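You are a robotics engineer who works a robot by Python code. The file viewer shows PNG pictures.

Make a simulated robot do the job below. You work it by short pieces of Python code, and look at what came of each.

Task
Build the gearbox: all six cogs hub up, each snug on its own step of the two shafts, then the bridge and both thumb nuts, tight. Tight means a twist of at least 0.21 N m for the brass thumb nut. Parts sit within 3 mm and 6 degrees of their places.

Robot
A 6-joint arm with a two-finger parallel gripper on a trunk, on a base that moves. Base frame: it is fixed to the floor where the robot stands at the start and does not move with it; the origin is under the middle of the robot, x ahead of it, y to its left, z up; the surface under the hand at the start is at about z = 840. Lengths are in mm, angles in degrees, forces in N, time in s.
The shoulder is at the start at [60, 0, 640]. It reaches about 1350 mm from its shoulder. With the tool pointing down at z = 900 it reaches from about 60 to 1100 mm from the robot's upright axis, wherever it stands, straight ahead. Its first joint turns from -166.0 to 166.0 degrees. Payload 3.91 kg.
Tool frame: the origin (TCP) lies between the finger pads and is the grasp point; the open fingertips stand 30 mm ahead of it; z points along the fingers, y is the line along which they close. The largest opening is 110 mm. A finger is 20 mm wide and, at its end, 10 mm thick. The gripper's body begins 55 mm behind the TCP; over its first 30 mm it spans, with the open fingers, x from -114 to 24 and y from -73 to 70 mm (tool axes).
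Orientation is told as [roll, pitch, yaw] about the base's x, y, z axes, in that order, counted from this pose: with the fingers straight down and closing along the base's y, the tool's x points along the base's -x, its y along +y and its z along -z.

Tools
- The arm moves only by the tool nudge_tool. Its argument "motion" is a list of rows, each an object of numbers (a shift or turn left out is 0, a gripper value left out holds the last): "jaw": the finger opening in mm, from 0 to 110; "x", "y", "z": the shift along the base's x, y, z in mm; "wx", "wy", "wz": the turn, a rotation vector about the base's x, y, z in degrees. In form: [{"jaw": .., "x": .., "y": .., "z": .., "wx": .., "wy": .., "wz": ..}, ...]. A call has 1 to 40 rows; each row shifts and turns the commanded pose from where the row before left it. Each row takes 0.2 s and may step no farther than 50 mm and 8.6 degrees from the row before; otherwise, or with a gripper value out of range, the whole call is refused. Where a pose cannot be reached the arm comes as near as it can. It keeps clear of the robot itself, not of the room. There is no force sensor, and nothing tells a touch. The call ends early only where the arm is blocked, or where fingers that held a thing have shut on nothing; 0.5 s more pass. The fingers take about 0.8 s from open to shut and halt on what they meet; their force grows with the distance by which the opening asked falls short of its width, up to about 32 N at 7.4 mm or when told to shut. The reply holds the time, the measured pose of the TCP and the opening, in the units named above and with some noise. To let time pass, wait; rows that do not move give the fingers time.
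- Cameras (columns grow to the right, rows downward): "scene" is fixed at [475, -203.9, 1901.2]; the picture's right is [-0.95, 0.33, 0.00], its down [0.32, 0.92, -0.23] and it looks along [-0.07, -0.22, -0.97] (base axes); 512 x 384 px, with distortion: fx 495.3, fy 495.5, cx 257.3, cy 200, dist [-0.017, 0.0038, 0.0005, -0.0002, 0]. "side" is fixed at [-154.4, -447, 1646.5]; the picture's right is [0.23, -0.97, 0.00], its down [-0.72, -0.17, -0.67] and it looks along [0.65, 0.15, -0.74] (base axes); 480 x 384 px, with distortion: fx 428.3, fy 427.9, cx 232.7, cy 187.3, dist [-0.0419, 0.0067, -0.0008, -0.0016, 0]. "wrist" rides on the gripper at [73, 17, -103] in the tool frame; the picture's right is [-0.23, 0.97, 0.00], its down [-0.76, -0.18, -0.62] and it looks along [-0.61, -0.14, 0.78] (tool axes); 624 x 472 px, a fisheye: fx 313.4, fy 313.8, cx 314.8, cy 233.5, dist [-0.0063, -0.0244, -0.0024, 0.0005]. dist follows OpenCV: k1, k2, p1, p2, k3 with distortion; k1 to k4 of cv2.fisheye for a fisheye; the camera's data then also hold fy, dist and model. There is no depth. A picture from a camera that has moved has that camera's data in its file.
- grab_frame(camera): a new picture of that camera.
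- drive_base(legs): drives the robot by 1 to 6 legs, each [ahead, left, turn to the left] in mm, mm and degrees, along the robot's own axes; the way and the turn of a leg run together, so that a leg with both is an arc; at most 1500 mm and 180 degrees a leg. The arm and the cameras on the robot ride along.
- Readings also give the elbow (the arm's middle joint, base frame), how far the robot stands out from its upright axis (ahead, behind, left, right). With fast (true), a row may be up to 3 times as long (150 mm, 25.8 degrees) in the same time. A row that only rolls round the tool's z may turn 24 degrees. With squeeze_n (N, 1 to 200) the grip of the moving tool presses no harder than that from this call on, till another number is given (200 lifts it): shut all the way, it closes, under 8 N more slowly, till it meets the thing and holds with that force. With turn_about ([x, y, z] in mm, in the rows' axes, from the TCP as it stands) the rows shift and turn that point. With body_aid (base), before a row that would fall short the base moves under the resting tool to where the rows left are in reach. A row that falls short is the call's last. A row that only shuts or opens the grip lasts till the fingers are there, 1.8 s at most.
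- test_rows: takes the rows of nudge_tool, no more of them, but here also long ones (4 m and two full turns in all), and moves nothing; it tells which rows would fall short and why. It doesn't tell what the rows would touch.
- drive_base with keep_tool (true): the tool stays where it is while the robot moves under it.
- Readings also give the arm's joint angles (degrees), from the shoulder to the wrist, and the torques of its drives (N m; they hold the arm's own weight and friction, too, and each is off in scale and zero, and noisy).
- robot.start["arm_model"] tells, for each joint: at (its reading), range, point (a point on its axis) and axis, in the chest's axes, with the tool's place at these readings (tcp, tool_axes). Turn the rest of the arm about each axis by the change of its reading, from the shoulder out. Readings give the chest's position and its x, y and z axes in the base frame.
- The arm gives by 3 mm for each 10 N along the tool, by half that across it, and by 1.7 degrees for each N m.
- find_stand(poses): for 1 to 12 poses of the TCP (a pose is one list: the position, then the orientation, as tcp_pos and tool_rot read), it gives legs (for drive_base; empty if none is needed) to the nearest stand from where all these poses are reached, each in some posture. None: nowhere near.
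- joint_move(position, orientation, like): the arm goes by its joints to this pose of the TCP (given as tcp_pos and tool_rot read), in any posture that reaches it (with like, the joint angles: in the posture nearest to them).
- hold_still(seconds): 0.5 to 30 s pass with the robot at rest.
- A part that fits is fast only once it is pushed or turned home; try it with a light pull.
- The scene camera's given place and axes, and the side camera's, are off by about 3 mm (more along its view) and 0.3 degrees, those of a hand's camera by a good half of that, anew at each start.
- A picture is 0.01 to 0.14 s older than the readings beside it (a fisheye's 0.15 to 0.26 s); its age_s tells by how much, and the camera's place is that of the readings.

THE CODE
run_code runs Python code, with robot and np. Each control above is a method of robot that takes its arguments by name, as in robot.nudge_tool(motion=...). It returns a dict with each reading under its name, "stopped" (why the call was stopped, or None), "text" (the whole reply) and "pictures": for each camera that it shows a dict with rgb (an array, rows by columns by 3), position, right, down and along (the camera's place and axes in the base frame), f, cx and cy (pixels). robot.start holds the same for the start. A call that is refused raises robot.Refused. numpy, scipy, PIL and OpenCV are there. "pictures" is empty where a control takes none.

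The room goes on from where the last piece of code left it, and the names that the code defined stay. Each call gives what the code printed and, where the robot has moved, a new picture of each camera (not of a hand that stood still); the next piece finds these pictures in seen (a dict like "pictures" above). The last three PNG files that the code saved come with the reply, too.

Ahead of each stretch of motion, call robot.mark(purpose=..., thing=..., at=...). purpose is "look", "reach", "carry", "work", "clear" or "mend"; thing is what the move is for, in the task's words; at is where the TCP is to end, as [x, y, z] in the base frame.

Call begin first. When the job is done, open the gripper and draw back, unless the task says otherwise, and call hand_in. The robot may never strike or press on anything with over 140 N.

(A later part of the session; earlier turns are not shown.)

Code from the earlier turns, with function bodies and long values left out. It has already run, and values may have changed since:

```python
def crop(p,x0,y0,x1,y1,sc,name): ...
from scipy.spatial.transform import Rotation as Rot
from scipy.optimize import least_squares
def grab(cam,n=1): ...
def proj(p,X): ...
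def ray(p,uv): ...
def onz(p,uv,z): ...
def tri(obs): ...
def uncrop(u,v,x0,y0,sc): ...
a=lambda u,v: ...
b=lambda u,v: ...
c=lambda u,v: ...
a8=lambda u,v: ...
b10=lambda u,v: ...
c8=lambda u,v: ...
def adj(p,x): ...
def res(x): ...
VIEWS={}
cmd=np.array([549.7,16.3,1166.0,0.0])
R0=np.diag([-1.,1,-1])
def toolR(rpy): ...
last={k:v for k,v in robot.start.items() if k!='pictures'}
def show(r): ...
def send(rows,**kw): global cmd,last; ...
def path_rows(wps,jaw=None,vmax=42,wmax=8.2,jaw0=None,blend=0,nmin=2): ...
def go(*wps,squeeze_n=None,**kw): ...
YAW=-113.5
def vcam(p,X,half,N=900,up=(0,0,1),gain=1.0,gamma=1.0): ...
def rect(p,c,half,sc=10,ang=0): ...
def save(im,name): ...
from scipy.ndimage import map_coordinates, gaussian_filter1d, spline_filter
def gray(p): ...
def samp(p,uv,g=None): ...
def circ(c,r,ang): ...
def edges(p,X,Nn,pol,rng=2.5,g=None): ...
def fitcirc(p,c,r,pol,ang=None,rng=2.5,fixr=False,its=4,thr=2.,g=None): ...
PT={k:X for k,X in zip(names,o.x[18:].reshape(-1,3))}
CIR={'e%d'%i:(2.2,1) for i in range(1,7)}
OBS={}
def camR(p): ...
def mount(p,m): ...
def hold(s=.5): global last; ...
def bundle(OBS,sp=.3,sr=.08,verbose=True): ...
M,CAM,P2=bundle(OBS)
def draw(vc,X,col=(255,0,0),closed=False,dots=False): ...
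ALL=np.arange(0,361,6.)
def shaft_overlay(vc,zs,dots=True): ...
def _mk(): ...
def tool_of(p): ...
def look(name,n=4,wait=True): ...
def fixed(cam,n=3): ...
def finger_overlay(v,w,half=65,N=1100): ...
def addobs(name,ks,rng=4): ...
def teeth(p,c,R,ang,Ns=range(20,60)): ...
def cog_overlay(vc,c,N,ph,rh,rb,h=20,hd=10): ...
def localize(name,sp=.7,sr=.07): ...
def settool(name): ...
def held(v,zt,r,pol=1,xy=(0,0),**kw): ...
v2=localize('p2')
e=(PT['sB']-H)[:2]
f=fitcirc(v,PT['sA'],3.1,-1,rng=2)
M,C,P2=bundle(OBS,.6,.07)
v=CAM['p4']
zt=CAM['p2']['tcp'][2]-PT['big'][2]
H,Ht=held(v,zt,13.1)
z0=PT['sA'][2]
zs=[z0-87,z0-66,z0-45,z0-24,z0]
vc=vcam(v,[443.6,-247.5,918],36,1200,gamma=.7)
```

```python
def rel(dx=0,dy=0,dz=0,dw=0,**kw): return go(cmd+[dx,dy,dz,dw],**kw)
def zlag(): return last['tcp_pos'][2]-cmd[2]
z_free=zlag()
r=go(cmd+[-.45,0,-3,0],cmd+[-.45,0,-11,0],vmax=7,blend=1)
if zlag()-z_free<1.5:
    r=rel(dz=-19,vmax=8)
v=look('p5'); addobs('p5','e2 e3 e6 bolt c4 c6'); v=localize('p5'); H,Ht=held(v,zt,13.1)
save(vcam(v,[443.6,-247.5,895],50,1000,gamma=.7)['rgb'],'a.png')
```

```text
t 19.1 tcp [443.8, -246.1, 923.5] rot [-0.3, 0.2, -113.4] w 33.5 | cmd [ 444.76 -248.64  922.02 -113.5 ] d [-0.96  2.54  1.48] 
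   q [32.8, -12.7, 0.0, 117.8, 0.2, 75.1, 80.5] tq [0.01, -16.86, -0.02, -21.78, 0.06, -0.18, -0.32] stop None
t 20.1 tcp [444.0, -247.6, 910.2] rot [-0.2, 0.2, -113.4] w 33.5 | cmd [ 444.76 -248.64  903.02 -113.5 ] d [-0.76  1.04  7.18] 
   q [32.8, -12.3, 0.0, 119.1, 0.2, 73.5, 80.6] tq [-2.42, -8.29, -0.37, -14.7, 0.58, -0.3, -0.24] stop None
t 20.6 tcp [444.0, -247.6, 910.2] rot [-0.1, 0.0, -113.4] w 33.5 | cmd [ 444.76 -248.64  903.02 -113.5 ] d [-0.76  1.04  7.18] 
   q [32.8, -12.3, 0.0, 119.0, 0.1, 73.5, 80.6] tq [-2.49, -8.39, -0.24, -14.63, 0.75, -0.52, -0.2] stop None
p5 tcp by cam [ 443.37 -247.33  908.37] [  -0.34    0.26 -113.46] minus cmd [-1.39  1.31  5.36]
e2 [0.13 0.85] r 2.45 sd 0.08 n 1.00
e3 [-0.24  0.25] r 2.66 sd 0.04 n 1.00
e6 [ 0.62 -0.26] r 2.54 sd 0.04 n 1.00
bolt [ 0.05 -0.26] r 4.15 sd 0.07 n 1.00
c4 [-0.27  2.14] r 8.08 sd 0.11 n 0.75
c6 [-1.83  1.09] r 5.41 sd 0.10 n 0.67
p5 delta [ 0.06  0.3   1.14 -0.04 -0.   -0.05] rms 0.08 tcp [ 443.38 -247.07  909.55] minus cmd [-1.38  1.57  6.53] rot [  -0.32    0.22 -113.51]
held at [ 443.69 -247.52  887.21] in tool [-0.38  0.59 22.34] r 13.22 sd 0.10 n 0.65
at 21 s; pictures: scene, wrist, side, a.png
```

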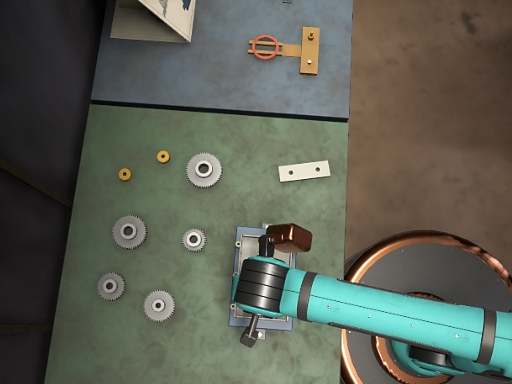

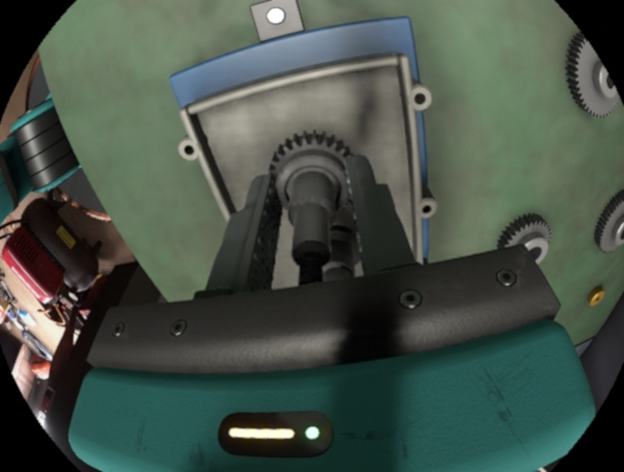

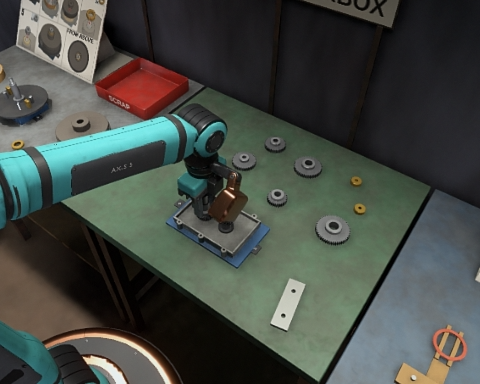

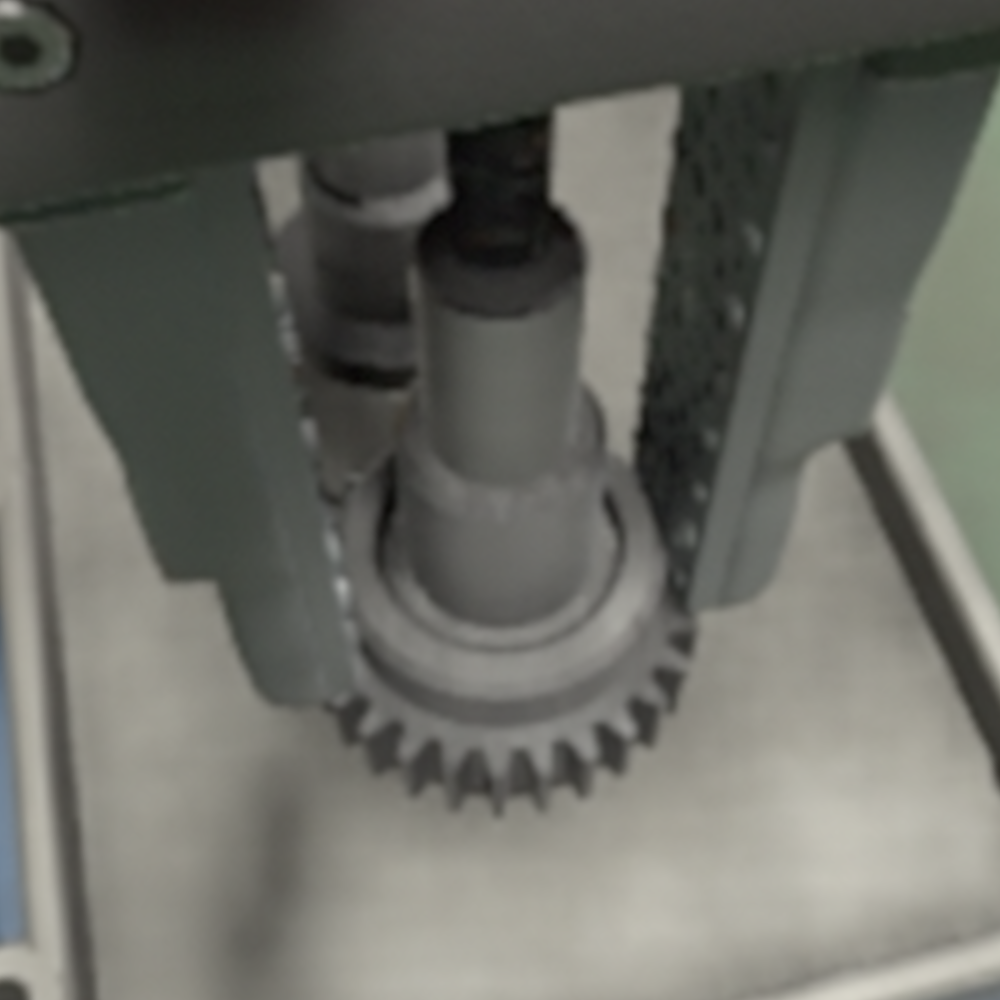

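```python
def sideprof(v,c,r,z0,z1,dang=(-8,0,8)):
    a0=np.degrees(np.arctan2(*(v['position']-c)[1::-1])); Z=np.arange(z0,z1,.1)
    I=np.array([samp(v,proj(v,circ([c[0],c[1],z],r,a0+np.array(dang)))).mean() for z in Z]); G=gaussian_filter1d(I,3,order=1)*10
    pk=[i for i in range(1,len(Z)-1) if abs(G[i])>abs(G[i-1]) and abs(G[i])>=abs(G[i+1]) and abs(G[i])>1.5]
    return [(round(float(Z[i]),1),round(float(G[i]),1)) for i in pk]
for n,k,da in(('p5','sA',(-8,0,8)),('w2b','sA',(-20,-12)),('w0','sA',(-8,0,8)),('D0','sA',(-8,0,8)),('p4','sB',(-8,0,8)),('p3','sB',(-8,0,8)),('w1','sB',(-8,0,8)),('w0','sB',(-8,0,8)),('D0','sB',(-8,0,8))):
    print(n,k,'r18',sideprof(CAM[n],PT[k],18,855,872,da),'  shaft',sideprof(CAM[n],PT[k],11.25 if k=='sA' else 12.75,861,895,da))
vc=vcam(CAM['p5'],[*PT['sA'][:2],878],22,800,gamma=.7); shaft_overlay(vc,[866,888,910,932,954]); save(vc['rgb'],'a.png')
```

```text
p5 sA r18 [(857.5, 3.8), (860.2, -11.2), (865.1, 8.6), (867.9, -1.6)]   shaft [(865.6, -7.9), (871.3, 3.0), (885.2, 19.0), (889.7, -19.4), (892.1, 1.9), (894.4, 1.9)]
w2b sA r18 [(861.0, -18.0), (865.7, 11.4)]   shaft [(865.7, -8.2), (887.5, 16.8), (892.0, -18.2)]
w0 sA r18 [(860.8, -23.9), (866.2, 8.9)]   shaft [(866.3, -4.2), (873.8, 1.9), (884.9, 13.8), (890.4, -10.9)]
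D0 sA r18 [(861.2, -23.6), (867.1, 16.9), (871.4, -3.0)]   shaft [(864.7, -7.7), (885.8, 19.5), (891.2, -26.2), (894.6, 1.6)]
p4 sB r18 [(860.4, -19.9), (865.0, 8.7)]   shaft [(865.8, -3.7), (872.5, -1.9), (877.1, 5.4), (886.5, 9.5), (892.5, -11.3)]
p3 sB r18 [(860.3, -11.6), (867.9, 3.5)]   shaft [(866.0, -2.6), (885.3, 7.4), (894.4, -4.9)]
w1 sB r18 [(860.9, -22.3), (866.2, 9.7), (871.4, -2.0)]   shaft [(865.7, -5.9), (884.7, 11.2), (891.1, -8.9)]
w0 sB r18 [(861.0, -24.2), (866.4, 9.4), (871.4, -1.6)]   shaft [(865.9, -3.4), (875.8, 1.7), (884.8, 12.5), (891.0, -11.5)]
D0 sB r18 [(860.6, -29.0), (866.2, 11.7), (871.4, -4.2)]   shaft [(861.5, 6.1), (865.8, -5.8), (879.4, -1.7), (885.4, 17.2), (891.5, -22.0)]
at 21 s; pictures: a.png
```

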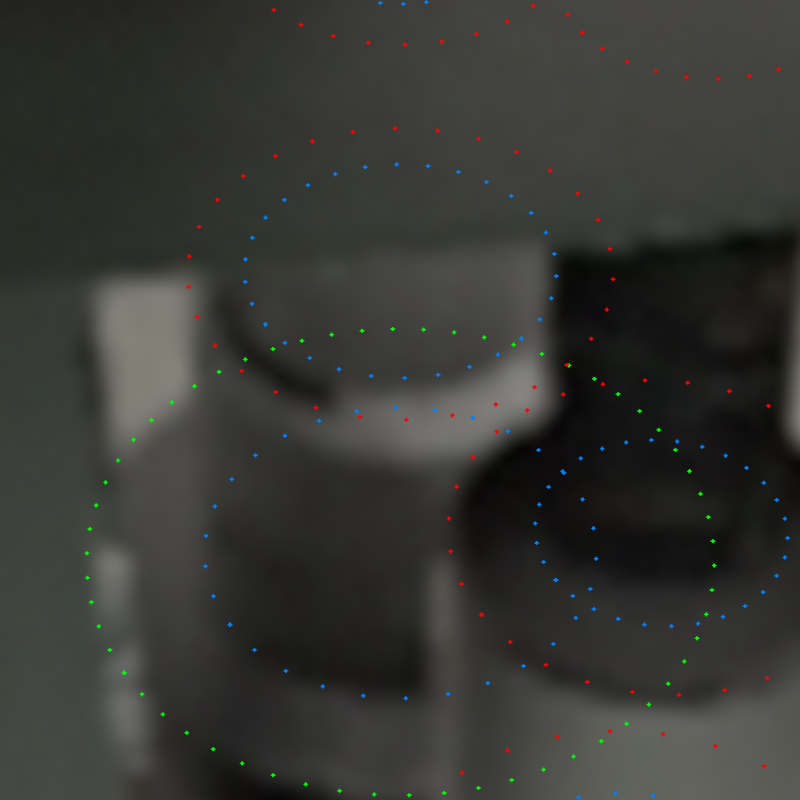

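```python
for n in('w2b','w0','p4','p5'):
    print(n,'r9.75',sideprof(CAM[n],PT['sB'],9.75,878,915),'\n   r6.75',sideprof(CAM[n],PT['sB'],6.75,903,940))
v=CAM['p5']; vc=vcam(v,[443.7,-247.4,905],30,1200,gamma=.7); shaft_overlay(vc,[865.8,887.8,909.8,931.8,954]); draw(vc,circ(H,13.1,ALL),(255,255,0),dots=True); save(vc['rgb'],'a.png')
```

```text
w2b r9.75 [(879.9, 11.4), (887.1, -12.8), (907.5, 7.3), (914.4, -9.4)] 
   r6.75 [(903.6, 3.7), (908.4, -13.2), (931.9, 17.2), (938.5, -19.1)]
w0 r9.75 [(880.5, 12.6), (886.7, -11.5), (906.8, 10.3), (912.7, -11.8)] 
   r6.75 [(903.6, 8.8), (908.7, -11.7), (914.3, 1.5), (931.7, 11.6), (937.0, -4.0)]
p4 r9.75 [(879.3, 6.0), (885.4, -11.5), (893.5, 11.4), (898.1, 8.1), (905.5, -29.2), (907.5, 10.3), (910.0, 4.0), (914.0, -19.4)] 
   r6.75 [(903.9, 4.4), (908.3, -18.1), (910.7, 2.5), (912.4, 2.1), (915.0, 2.8), (917.1, 2.0), (918.7, 1.9), (930.8, 28.4), (932.7, -16.4), (936.9, -11.7), (938.7, 7.3)]
p5 r9.75 [(880.4, -16.9), (882.5, 14.2), (886.2, -23.3), (888.9, 2.8), (892.6, 2.7), (894.3, 1.5), (907.4, 2.8), (912.7, -9.3)] 
   r6.75 [(904.6, 2.3), (907.8, -10.5), (931.2, -33.6), (932.6, 3.3), (936.9, -11.7), (939.4, 6.4)]
at 21 s; pictures: a.png
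```

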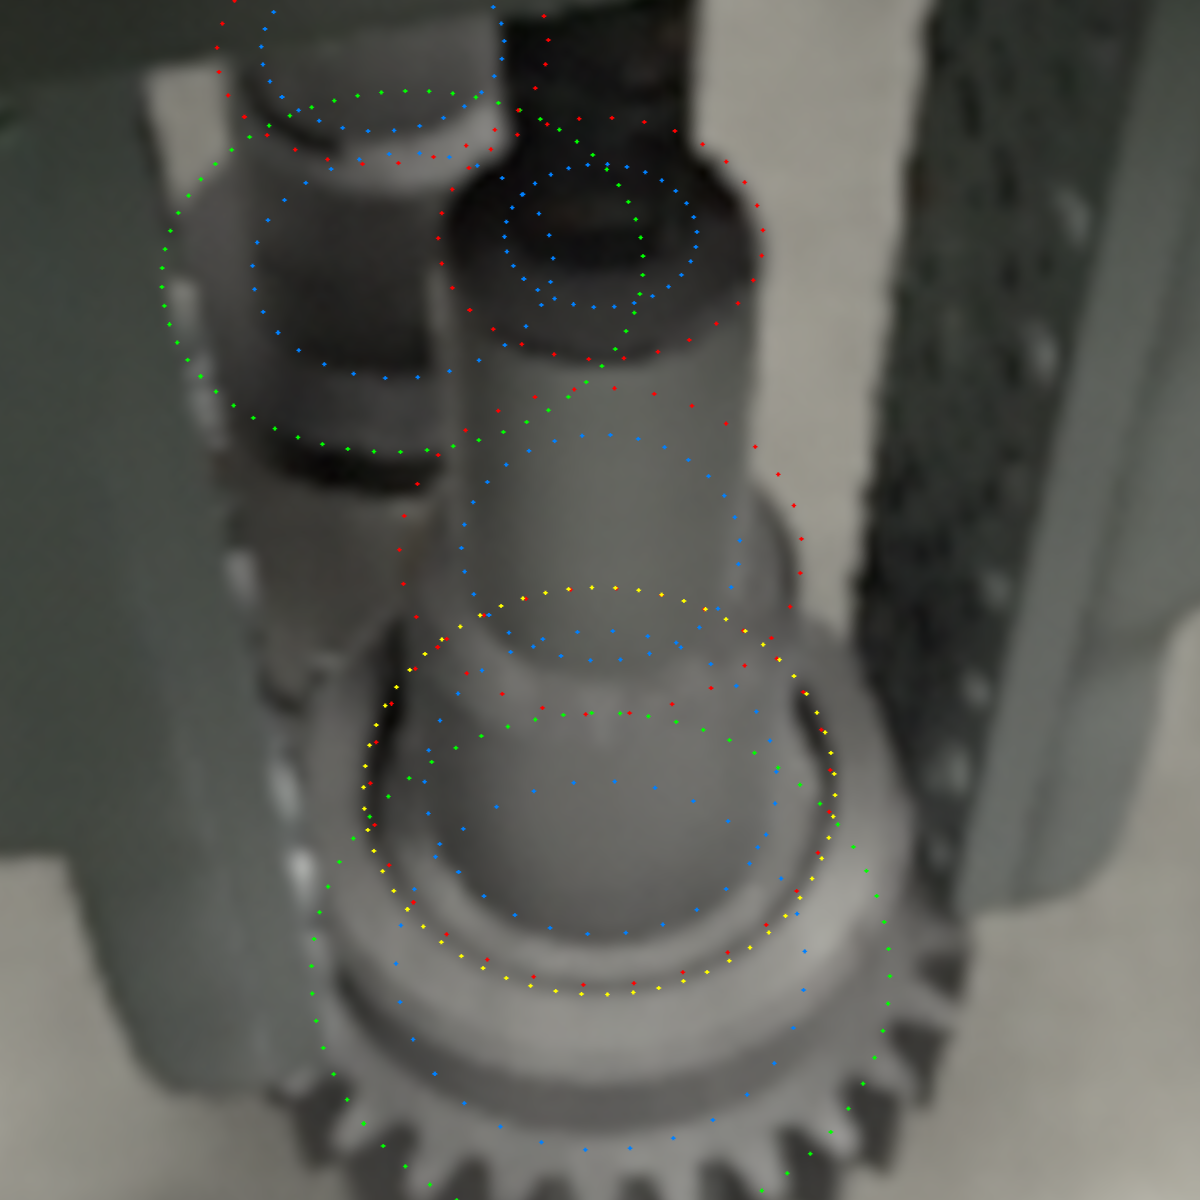

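```python
from scipy.ndimage import gaussian_filter
def tabz(n1,n2,c,half):
    Z=np.arange(836,850.1,.5); sc=[]
    for z in Z:
        A=[rect(CAM[n],[c[0],c[1],z],half,1) for n in(n1,n2)]; A=[np.log(a[...,1]+1) for a in A]
        A=[(gaussian_filter(a,1.2)-gaussian_filter(a,3.5))[4:-4,4:-4].ravel() for a in A]; sc.append(np.corrcoef(*A)[0,1])
    return Z[np.argmax(sc)],round(max(sc),2)
print(tabz('p1','p2',[370,-510],28),tabz('p1','p2',[500,-630],28),tabz('w0','p4',[570,-290],35),tabz('w0','p3',[570,-290],35),tabz('w1','p4',[570,-290],35),tabz('w0','p5',[540,-200],25),tabz('w0','p2',[500,-630],28),tabz('w0','p4',[390,-130],25))
print('big',sideprof(CAM['w0'],PT['big'],40,838,858),'c6',sideprof(CAM['w0'],PT['c6'],32.5,838,858), 'nut',sideprof(CAM['p2'],PT['n1'],14.3,838,858))
```

```text
code21:6: RuntimeWarning: invalid value encountered in log
  A=[rect(CAM[n],[c[0],c[1],z],half,1) for n in(n1,n2)]; A=[np.log(a[...,1]+1) for a in A]
(np.float64(836.0), np.float64(nan)) (np.float64(841.5), np.float64(0.9)) (np.float64(842.0), np.float64(0.89)) (np.float64(843.0), np.float64(0.81)) (np.float64(841.5), np.float64(0.87)) (np.float64(836.0), np.float64(nan)) (np.float64(842.5), np.float64(0.6)) (np.float64(836.0), np.float64(nan))
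big [(843.8, -9.8), (852.7, 13.8)] c6 [(844.5, -6.6), (855.4, 12.5)] nut [(843.6, -14.1), (846.6, 1.9), (852.9, 45.9), (855.8, -5.9)]
at 21 s; pictures: none, as the robot has not moved
```

```python
for k in[('p5','c4'),('p5','c6')]: OBS.pop(k,None)
PH={}; PH['pin']=teeth(CAM['p5'],H-[0,0,10],21,np.arange(10,125,.5),[28])[1]; print(PH)
OFF=np.array([-.7,1.45,1.6])  # grasp centre minus commanded
def hoverpt(k,dz=30,zt=22.3,yaw=None): return np.r_[PT[k]+[0,0,zt+dz]-OFF,YAW if yaw is None else yaw]
robot.mark(purpose='clear',thing='small cog',at=[443.5,-247.4,995])
r=send([{'z':3.5},{'z':.5},{'jaw':54}])
robot.mark(purpose='reach',thing='largest cog',at=[477,-543.6,886])
h=hoverpt('big')
r=go([cmd[0],cmd[1],1012,YAW],[460,-400,1005,YAW],h,blend=[28,70])
def measure(name,k,others=''):
    v=look(name); f=fitcirc(v,PT[k],*CIR[k],rng=5)
    if f is None or f[2]>.25 or f[3]<.8: print('NOT FOUND',f); return None
    addobs(name,k+' '+others); v=localize(name); f=fitcirc(v,PT[k],*CIR[k]); return f[0]
c_=measure('b1','big')
```

```text
{'pin': np.float64(0.4002249901696789)}
t 22.1 tcp [444.8, -246.7, 909.5] rot [-0.2, 0.1, -113.4] w 54.2 | cmd [ 444.76 -248.64  907.02 -113.5 ] d [0.04 1.94 2.48] 
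   q [32.9, -12.3, 0.0, 119.1, 0.1, 73.4, 80.5] tq [-0.05, -16.05, -0.11, -21.49, 0.06, -0.12, -0.32] stop None
t 25.0 tcp [476.6, -542.7, 916.0] rot [-0.1, 0.0, -113.4] w 54.2 | cmd [ 477.59 -545.04  914.46 -113.5 ] d [-0.99  2.34  1.54] 
   q [52.6, 9.2, 0.0, 95.5, 0.1, 75.3, 60.8] tq [-1.03, -47.78, -0.15, -21.07, -0.14, -0.25, -0.27] stop None
t 25.5 tcp [476.7, -542.6, 916.0] rot [-0.1, 0.0, -113.4] w 54.2 | cmd [ 477.59 -545.04  914.46 -113.5 ] d [-0.89  2.44  1.54] 
   q [52.6, 9.2, 0.0, 95.5, 0.0, 75.3, 60.8] tq [-0.98, -47.78, -0.28, -21.3, -0.08, -0.16, -0.29] stop None
b1 tcp by cam [ 475.19 -543.74  916.6 ] [  -0.15    0.11 -113.55] minus cmd [-2.41  1.3   2.14]
big [-0.98 -0.35] r 11.63 sd 0.08 n 1.00
b1 delta [ 0.8   0.2  -0.3   0.01 -0.02  0.01] rms 0.02 tcp [ 476.03 -543.53  916.27] minus cmd [-1.56  1.51  1.81] rot [  -0.13    0.13 -113.54]
at 26 s; pictures: scene, wrist, side
```

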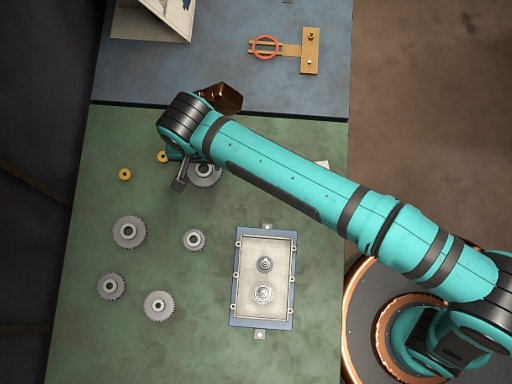

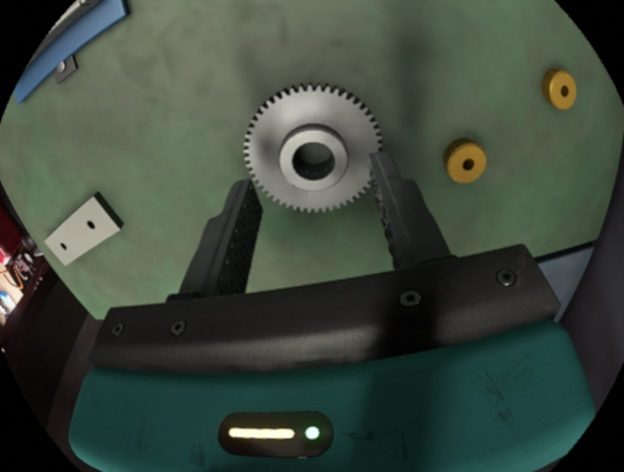

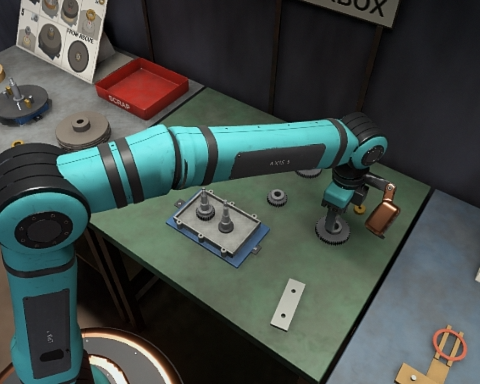

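```python
addobs('b1','n1 n2 bh1'); v=localize('b1')
GC=np.array([0,.55,0])  # grasp centre in my tool frame
def descend_grip(name,k,zt=22.3):
    v=CAM[name]; c=fitcirc(v,PT[k],*CIR[k])[0]; e=c-(v['tcp']+v['Rt']@(GC+[0,0,zt])); print('to go',e); assert np.hypot(*e[:2])<4
    go(cmd+[e[0],e[1],e[2]/2,0],cmd+[*e,0],vmax=18,blend=8); send([{'jaw':0}])
descend_grip('b1','big')
v=look('b2',wait=False); addobs('b2','n1 n2 bh1'); v=localize('b2'); zt=v['tcp'][2]-PT['big'][2]; H,Ht=held(v,zt,11.6)
def teethfit(p,c,N,arcs,free=True):
    """phase of the teeth with the centre refined; arcs: list of (a0,a1) degrees"""
    R=N*.75; step=np.degrees(.25/R)
    def Z(d):
        t=0;W=0
        for a0,a1 in arcs:
            ang=np.arange(a0,a1,step); I=np.mean([samp(p,proj(p,circ(c+[d[0],d[1],0],R+q,ang))) for q in(-1.1,-.7,-.3)],0)
            I=I-gaussian_filter1d(I,13,mode='nearest'); I=I/np.sqrt(gaussian_filter1d(I*I,20,mode='nearest')+25); w=np.hanning(len(ang))**.3
            t+=np.sum(I*w*np.exp(1j*N*np.radians(ang))); W+=w.sum()
        return t/W
    from scipy.optimize import minimize
    d=minimize(lambda d:-abs(Z(d))+.005*(d@d),[0,0],method='Nelder-Mead',options=dict(initial_simplex=[[0,0],[.3,0],[0,.3]],xatol=.01)).x if free else np.zeros(2)
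    z=Z(d); z0=Z([0,0]); f=lambda z:np.degrees(np.angle(z))/N%(360/N); print('teeth N',N,'shift',d,'phase %.2f (%.2f) amp %.2f (%.2f)'%(f(z),f(z0),abs(z),abs(z0))); return f(z)
for dz in(-9,-10,-11): teethfit(CAM['b1'],PT['big']+[0,0,dz],52,[(10,280)])
PH['big']=teethfit(v,H-[0,0,10],52,[(0,130)])
TH=np.degrees(np.arctan2(*(PT['sB']-PT['sA'])[1::-1])); print('TH',TH,np.linalg.norm(PT['sB']-PT['sA']))
def meshturn(phA,NA,phB,NB):
    u=(TH-phA)*NA/360+(TH+180-phB)*NB/360; return ((u)%1-.5)*360/NA
print('turn',meshturn(PH['big'],52,PH['pin'],28))
vc=vcam(v,H-[0,0,10],46,1000,gamma=.7); cog_overlay(vc,H,52,PH['big'],19,11.6,21); save(vc['rgb'],'a.png')
```

```text
n1 [ 0.14 -0.28] r 4.02 sd 0.06 n 1.00
n2 [ 0.31 -0.13] r 4.01 sd 0.06 n 1.00
bh1 [-0.54  0.15] r 3.82 sd 0.10 n 1.00
b1 delta [ 0.65  0.07 -0.68  0.02 -0.04  0.02] rms 0.05 tcp [ 475.93 -543.65  915.87] minus cmd [-1.67  1.4   1.41] rot [  -0.12    0.15 -113.53]
to go [  0.5    0.25 -29.81]
t 26.7 tcp [476.3, -543.4, 885.1] rot [-0.1, 0.0, -113.4] w 54.2 | cmd [ 478.09 -544.8   884.65 -113.5 ] d [-1.79  1.4   0.45] 
   q [52.6, 9.8, 0.0, 97.9, 0.0, 72.3, 60.8] tq [-0.34, -48.12, -0.29, -21.09, -0.16, -0.21, -0.24] stop None
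t 27.7 tcp [476.4, -543.1, 885.3] rot [0.0, 0.0, -113.5] w 38.6 | cmd [ 478.09 -544.8   884.65 -113.5 ] d [-1.69  1.7   0.65] 
   q [52.5, 9.7, 0.0, 98.0, 0.1, 72.2, 60.9] tq [-1.34, -49.28, -0.31, -21.58, 0.3, -0.15, -0.42] stop None
b2 tcp by cam [ 475.59 -543.44  886.5 ] [  -0.09    0.18 -113.58] minus cmd [-2.5   1.36  1.85]
n1 [-0.92 -0.56] r 4.05 sd 0.05 n 1.00
n2 [-0.77 -0.38] r 4.04 sd 0.08 n 1.00
bh1 [-1.77 -0.22] r 3.83 sd 0.17 n 1.00
b2 delta [ 0.9   0.2  -0.32  0.01 -0.04 -0.01] rms 0.04 tcp [ 476.56 -543.21  886.13] minus cmd [-1.54  1.58  1.48] rot [  -0.06    0.21 -113.59]
held at [ 477.22 -543.47  863.76] in tool [-0.05  0.74 22.37] r 11.60 sd 0.08 n 1.00
teeth N 52 shift [0.14 0.3 ] phase 0.92 (0.68) amp 0.69 (0.67)
teeth N 52 shift [-0.12 -0.04] phase 0.93 (1.00) amp 0.69 (0.68)
teeth N 52 shift [-0.38 -0.37] phase 0.94 (1.33) amp 0.68 (0.64)
teeth N 52 shift [-0.19 -0.02] phase 0.82 (1.03) amp 0.70 (0.70)
TH 66.46237785173203 59.7130632205478
turn 0.8274052493299586
at 28 s; pictures: scene, wrist, side, a.png
```

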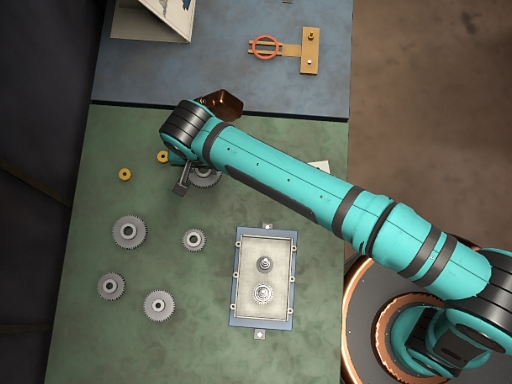

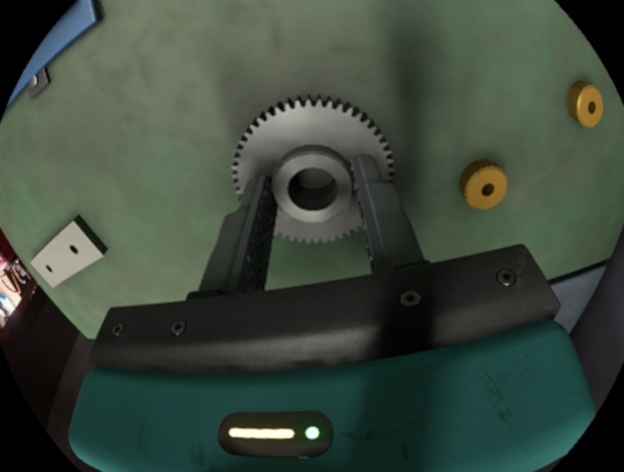

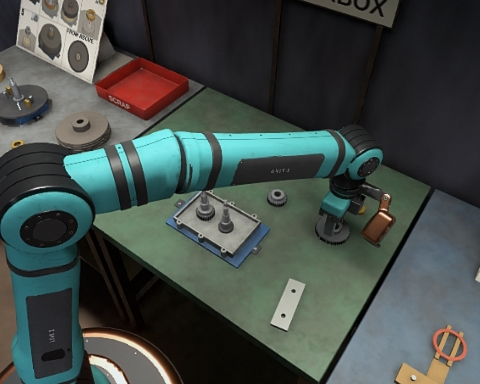

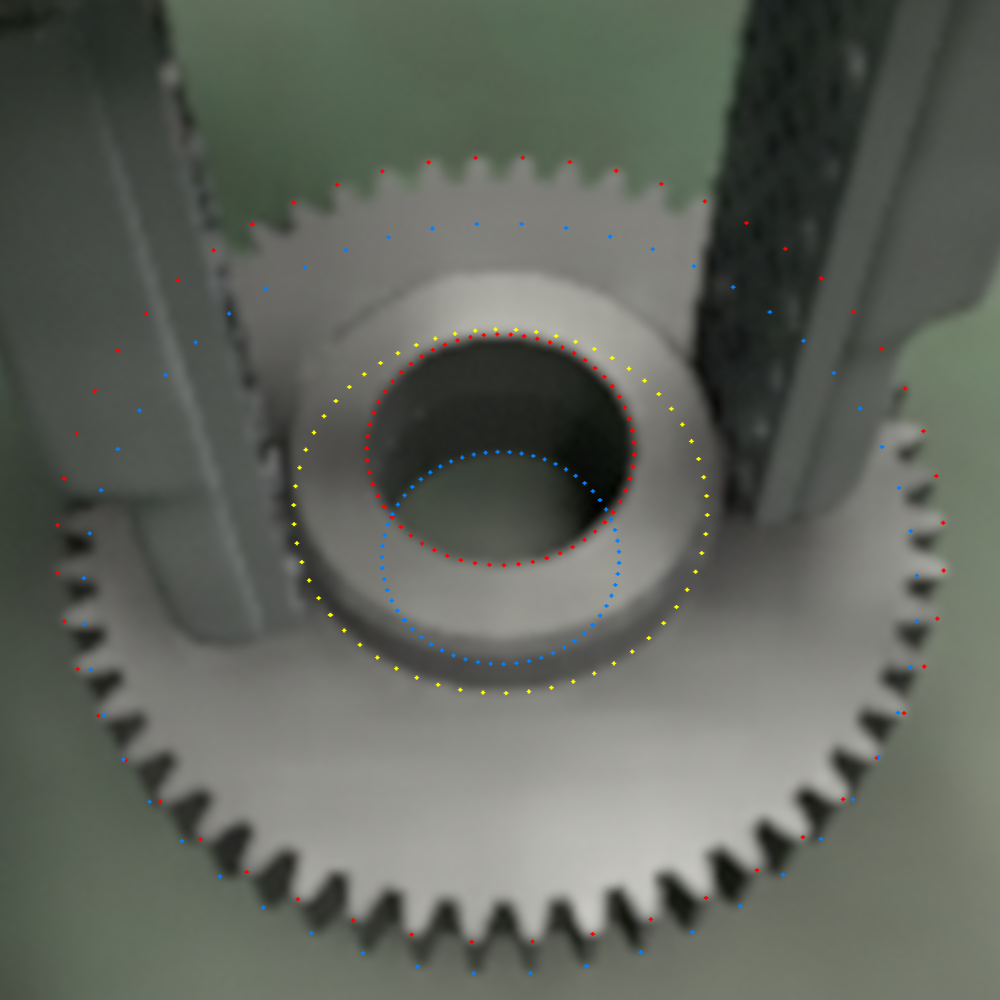

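```python
robot.mark(purpose='carry',thing='largest cog onto the lowest step of the thinner shaft',at=[419.7,-302.3,909.5])
OFFG=np.array([-1.55,1.55,1.7])
def shaft_cmd(k,Ht,yaw): 
    Rt=toolR([0,0,yaw]); return (PT[k]-OFFG-Rt@[Ht[0],Ht[1],0])[:2]
yw=YAW+.8; xy=shaft_cmd('sA',Ht,yw)
r=go([cmd[0],cmd[1],950,YAW],[446,-410,1020,yw],[*xy,1007,yw],blend=[48,60])
v=look('b3'); addobs('b3','e1 e2 e3 e5 e6 sB c4 c3'); v=localize('b3'); H,Ht=held(v,zt,11.6); print((PT['sA']-H)[:2])
save(vcam(v,[425,-290,930],70,1100,gamma=.8)['rgb'],'a.png')
```

```text
t 30.4 tcp [418.9, -301.2, 1009.1] rot [-0.3, 0.0, -112.9] w 38.6 | cmd [ 420.73 -303.36 1007.   -112.7 ] d [-1.83  2.16  2.1 ] 
   q [39.9, -12.4, 0.0, 108.6, 0.0, 84.0, 73.0] tq [-0.07, -19.69, -0.42, -24.02, -0.01, -0.19, -0.32] stop None
t 30.9 tcp [418.8, -301.2, 1009.0] rot [-0.3, 0.0, -112.9] w 38.6 | cmd [ 420.73 -303.36 1007.   -112.7 ] d [-1.93  2.16  2.  ] 
   q [39.9, -12.4, 0.0, 108.6, 0.0, 84.0, 73.0] tq [-0.55, -20.02, -0.21, -24.05, -0.09, -0.11, -0.3] stop None
b3 tcp by cam [ 419.03 -300.61 1010.05] [  -0.21   -0.07 -113.01] minus cmd [-1.71  2.75  3.05]
e1 [-0.  -1.4] r 2.31 sd 0.12 n 1.00
e2 [ 0.22 -1.19] r 2.37 sd 0.07 n 1.00
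e3 none
e5 [-0.23 -0.95] r 2.30 sd 0.07 n 1.00
e6 [-0.07 -0.82] r 2.28 sd 0.06 n 1.00
sB [ 0.15 -0.66] r 3.04 sd 0.05 n 1.00
c4 [ 0.44 -1.61] r 8.39 sd 0.10 n 1.00
c3 [ 1.09 -1.91] r 9.81 sd 0.10 n 1.00
b3 delta [-0.26  0.45 -0.79  0.1  -0.03  0.01] rms 0.09 tcp [ 418.83 -299.98 1009.12] minus cmd [-1.91  3.38  2.12] rot [  -0.22    0.04 -113.01]
held at [ 419.32 -300.3   986.75] in tool [-0.12  0.66 22.37] r 11.69 sd 0.15 n 0.97
[ 0.53 -1.84]
at 31 s; pictures: scene, wrist, side, a.png
```

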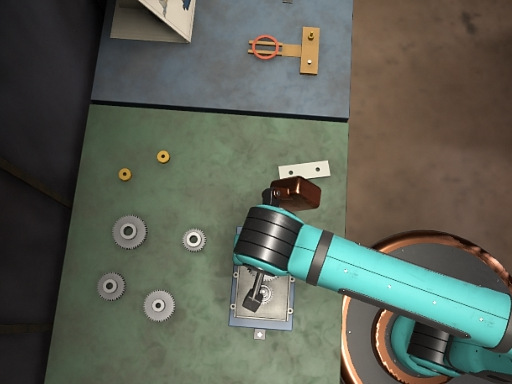

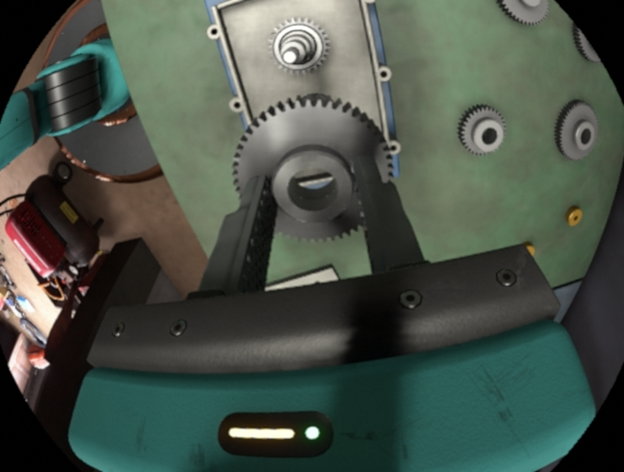

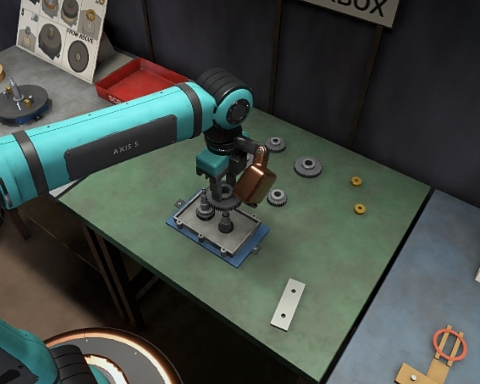

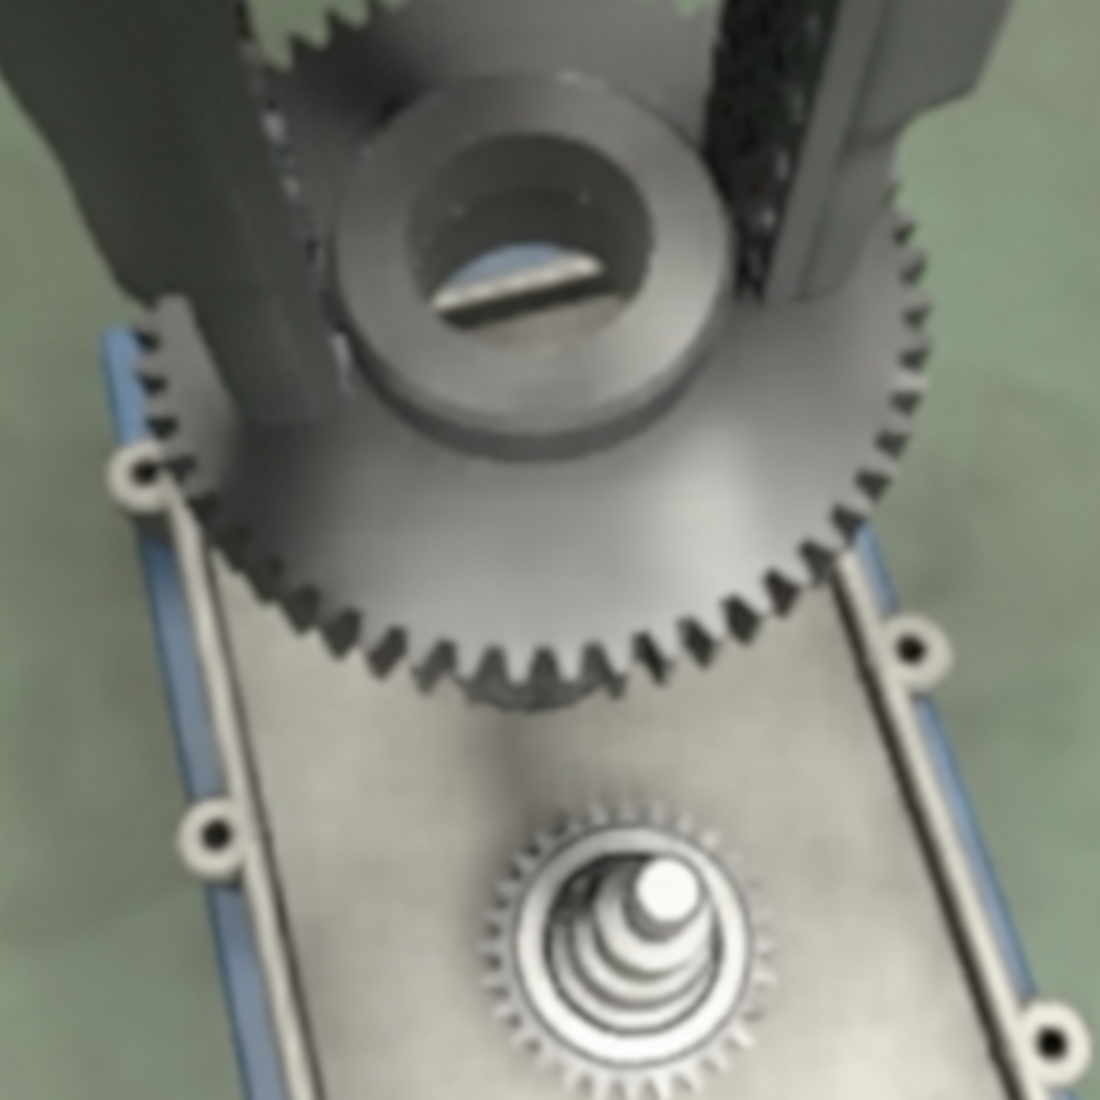

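```python
pB=teethfit(v,np.r_[PT['sB'][:2],877.2],28,[(0,360)]); pA=teethfit(v,H-[0,0,9.7],52,[(0,130)]); dw=meshturn(pA,52,pB,28); print('turn',dw)
e=(PT['sA']-H)[:2]*.85
r=go(cmd+[e[0],e[1],-20,np.clip(dw,-1,1)],cmd+[e[0],e[1],891-(H[2]-21.3),np.clip(dw,-1,1)],vmax=20,blend=8)
v=look('b4'); addobs('b4','e2 e5 c4 c3 n1'); v=localize('b4'); H,Ht=held(v,zt,11.6); print((PT['sA']-H)[:2])
pB=teethfit(v,np.r_[PT['sB'][:2],877.2],28,[(-90,180)]); pA=teethfit(v,H-[0,0,9.7],52,[(0,130)]); dw=meshturn(pA,52,pB,28); print('turn',dw)
ZS=[865.8,887,908.5,931.6,953.9]
vc=vcam(v,[*PT['sA'][:2],920],40,1000,gamma=.7); shaft_overlay(vc,ZS); draw(vc,circ(H,11.6,ALL),(255,255,0),dots=True); save(vc['rgb'],'a.png')
vc=vcam(v,[436,-265,880],45,1000,gamma=.8); cog_overlay(vc,np.r_[PT['sB'][:2],887.2],28,pB,17,13.1,21); save(vc['rgb'],'b.png')
```

```text
teeth N 28 shift [-0.16 -0.09] phase 0.34 (0.34) amp 0.54 (0.53)
teeth N 52 shift [-0.21  0.21] phase 1.14 (1.51) amp 0.66 (0.66)
turn 0.5395263676340534
t 32.4 tcp [420.3, -304.7, 935.5] rot [0.2, 0.0, -112.4] w 38.6 | cmd [ 421.18 -304.93  932.55 -112.16] d [-0.88  0.23  2.95] 
   q [40.2, -11.6, 0.0, 115.7, 0.2, 75.7, 72.1] tq [-0.52, -21.37, -0.21, -23.89, -0.19, -0.22, -0.22] stop None
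t 32.9 tcp [420.2, -304.6, 935.6] rot [0.2, 0.0, -112.4] w 38.6 | cmd [ 421.18 -304.93  932.55 -112.16] d [-0.98  0.33  3.05] 
   q [40.2, -11.6, 0.0, 115.7, 0.2, 75.7, 72.2] tq [-0.42, -20.48, -0.26, -24.22, -0.03, -0.08, -0.31] stop None
b4 tcp by cam [ 419.99 -303.62  935.35] [   0.19    0.15 -112.49] minus cmd [-1.19  1.3   2.8 ]
e2 [ 0.37 -0.36] r 2.56 sd 0.04 n 1.00
e5 [ 0.4 -0.5] r 2.49 sd 0.05 n 1.00
c4 [ 0.34 -0.21] r 8.44 sd 0.08 n 1.00
c3 [ 0.7  -0.15] r 9.93 sd 0.10 n 0.27
n1 none
b4 delta [-0.35  0.44  0.15 -0.   -0.01 -0.03] rms 0.03 tcp [ 419.61 -303.16  935.5 ] minus cmd [-1.57  1.76  2.95] rot [   0.2     0.15 -112.53]
held at [ 420.31 -303.46  913.12] in tool [-0.06  0.68 22.38] r 11.64 sd 0.10 n 0.85
[-0.47  1.32]
teeth N 28 shift [-0.01 -0.07] phase 0.59 (0.52) amp 0.62 (0.62)
teeth N 52 shift [-0.11  0.14] phase 1.64 (1.85) amp 0.65 (0.65)
turn -0.09213467423138538
at 33 s; pictures: scene, wrist, side, a.png, b.png
```

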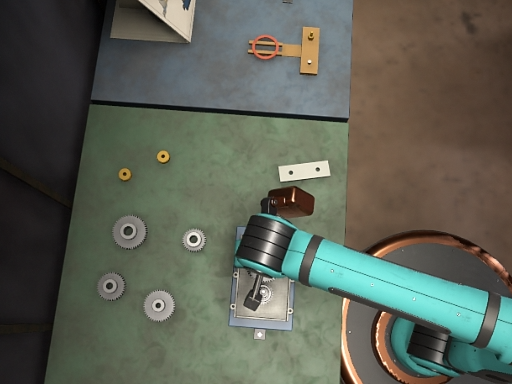

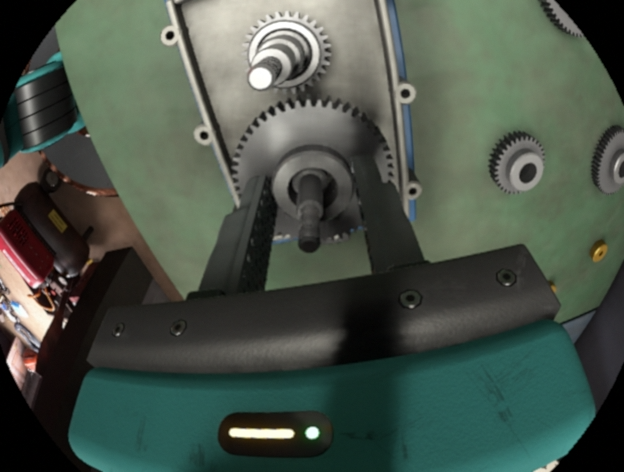

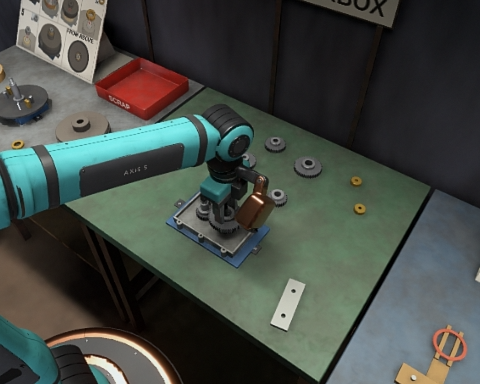

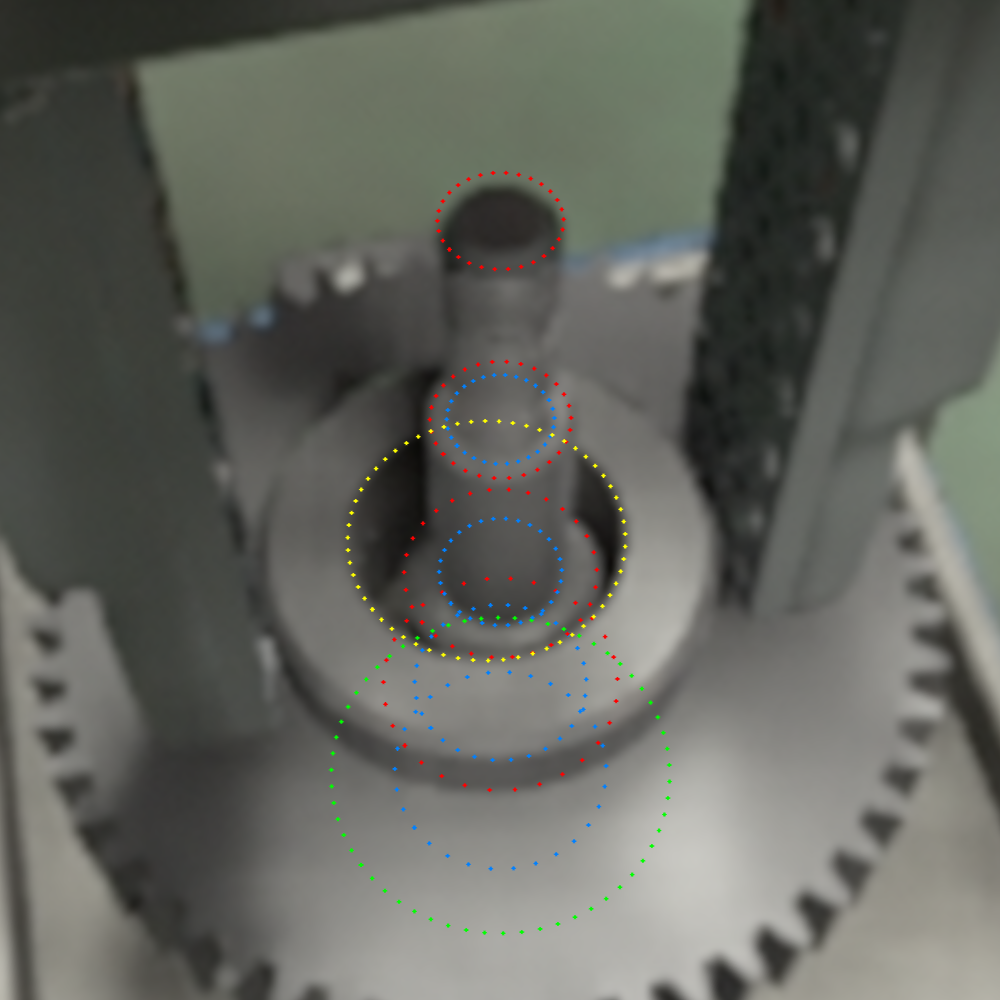

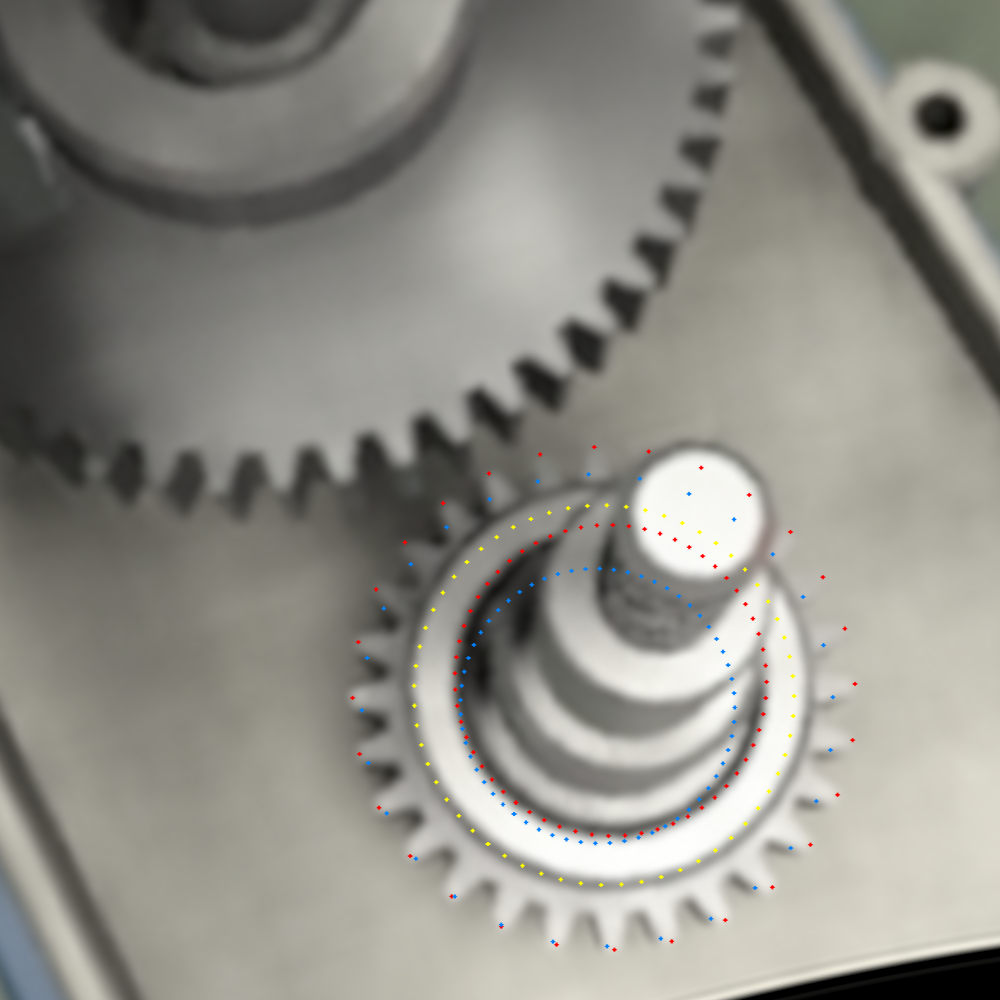

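```python
z_free=zlag()
r=go(cmd+[-.45,1.05,-2.5,0],cmd+[-.45,1.05,-11,0],vmax=6,blend=1)
v=look('b5'); addobs('b5','e1 e2 e5 c4 sB'); v=localize('b5'); H,Ht=held(v,zt,11.6); print((PT['sA']-H)[:2])
pB=teethfit(v,np.r_[PT['sB'][:2],877.2],28,[(-90,150)]); pA=teethfit(v,H-[0,0,9.7],52,[(0,130)]); dw=meshturn(pA,52,pB,28); print('turn',dw)
```

```text
t 34.5 tcp [420.7, -301.9, 925.1] rot [0.2, 0.0, -112.4] w 38.6 | cmd [ 420.73 -303.88  921.55 -112.16] d [-0.03  1.98  3.55] 
   q [40.2, -11.5, 0.0, 116.8, 0.2, 74.5, 72.2] tq [0.0, -19.86, -0.43, -23.38, -0.09, -0.19, -0.31] stop None
t 35.0 tcp [420.6, -302.0, 924.6] rot [0.1, 0.0, -112.4] w 38.6 | cmd [ 420.73 -303.88  921.55 -112.16] d [-0.13  1.88  3.05] 
   q [40.2, -11.5, 0.0, 116.8, 0.2, 74.5, 72.2] tq [-0.14, -20.73, -0.3, -23.87, -0.22, -0.26, -0.28] stop None
b5 tcp by cam [ 419.07 -303.    924.17] [   0.2     0.14 -112.42] minus cmd [-1.66  0.87  2.61]
e1 [-0.1  -1.24] r 2.45 sd 0.09 n 1.00
e2 [ 0.12 -0.87] r 2.62 sd 0.03 n 1.00
e5 [-0.42 -0.87] r 2.53 sd 0.07 n 1.00
c4 [ 0.66 -1.33] r 8.52 sd 0.05 n 1.00
sB [-0.36 -0.42] r 3.08 sd 0.03 n 1.00
b5 delta [ 0.18  0.24 -0.73  0.1   0.02 -0.08] rms 0.14 tcp [ 419.13 -302.52  923.34] minus cmd [-1.6   1.36  1.79] rot [   0.14    0.23 -112.5 ]
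held at [ 419.78 -302.83  900.97] in tool [-0.12  0.67 22.37] r 11.65 sd 0.09 n 0.80
[0.06 0.69]
teeth N 28 shift [ 0.05 -0.33] phase 0.79 (0.30) amp 0.68 (0.66)
teeth N 52 shift [-0.06  0.17] phase 1.74 (1.89) amp 0.66 (0.66)
turn -0.2958638896098128
at 35 s; pictures: scene, wrist, side
```

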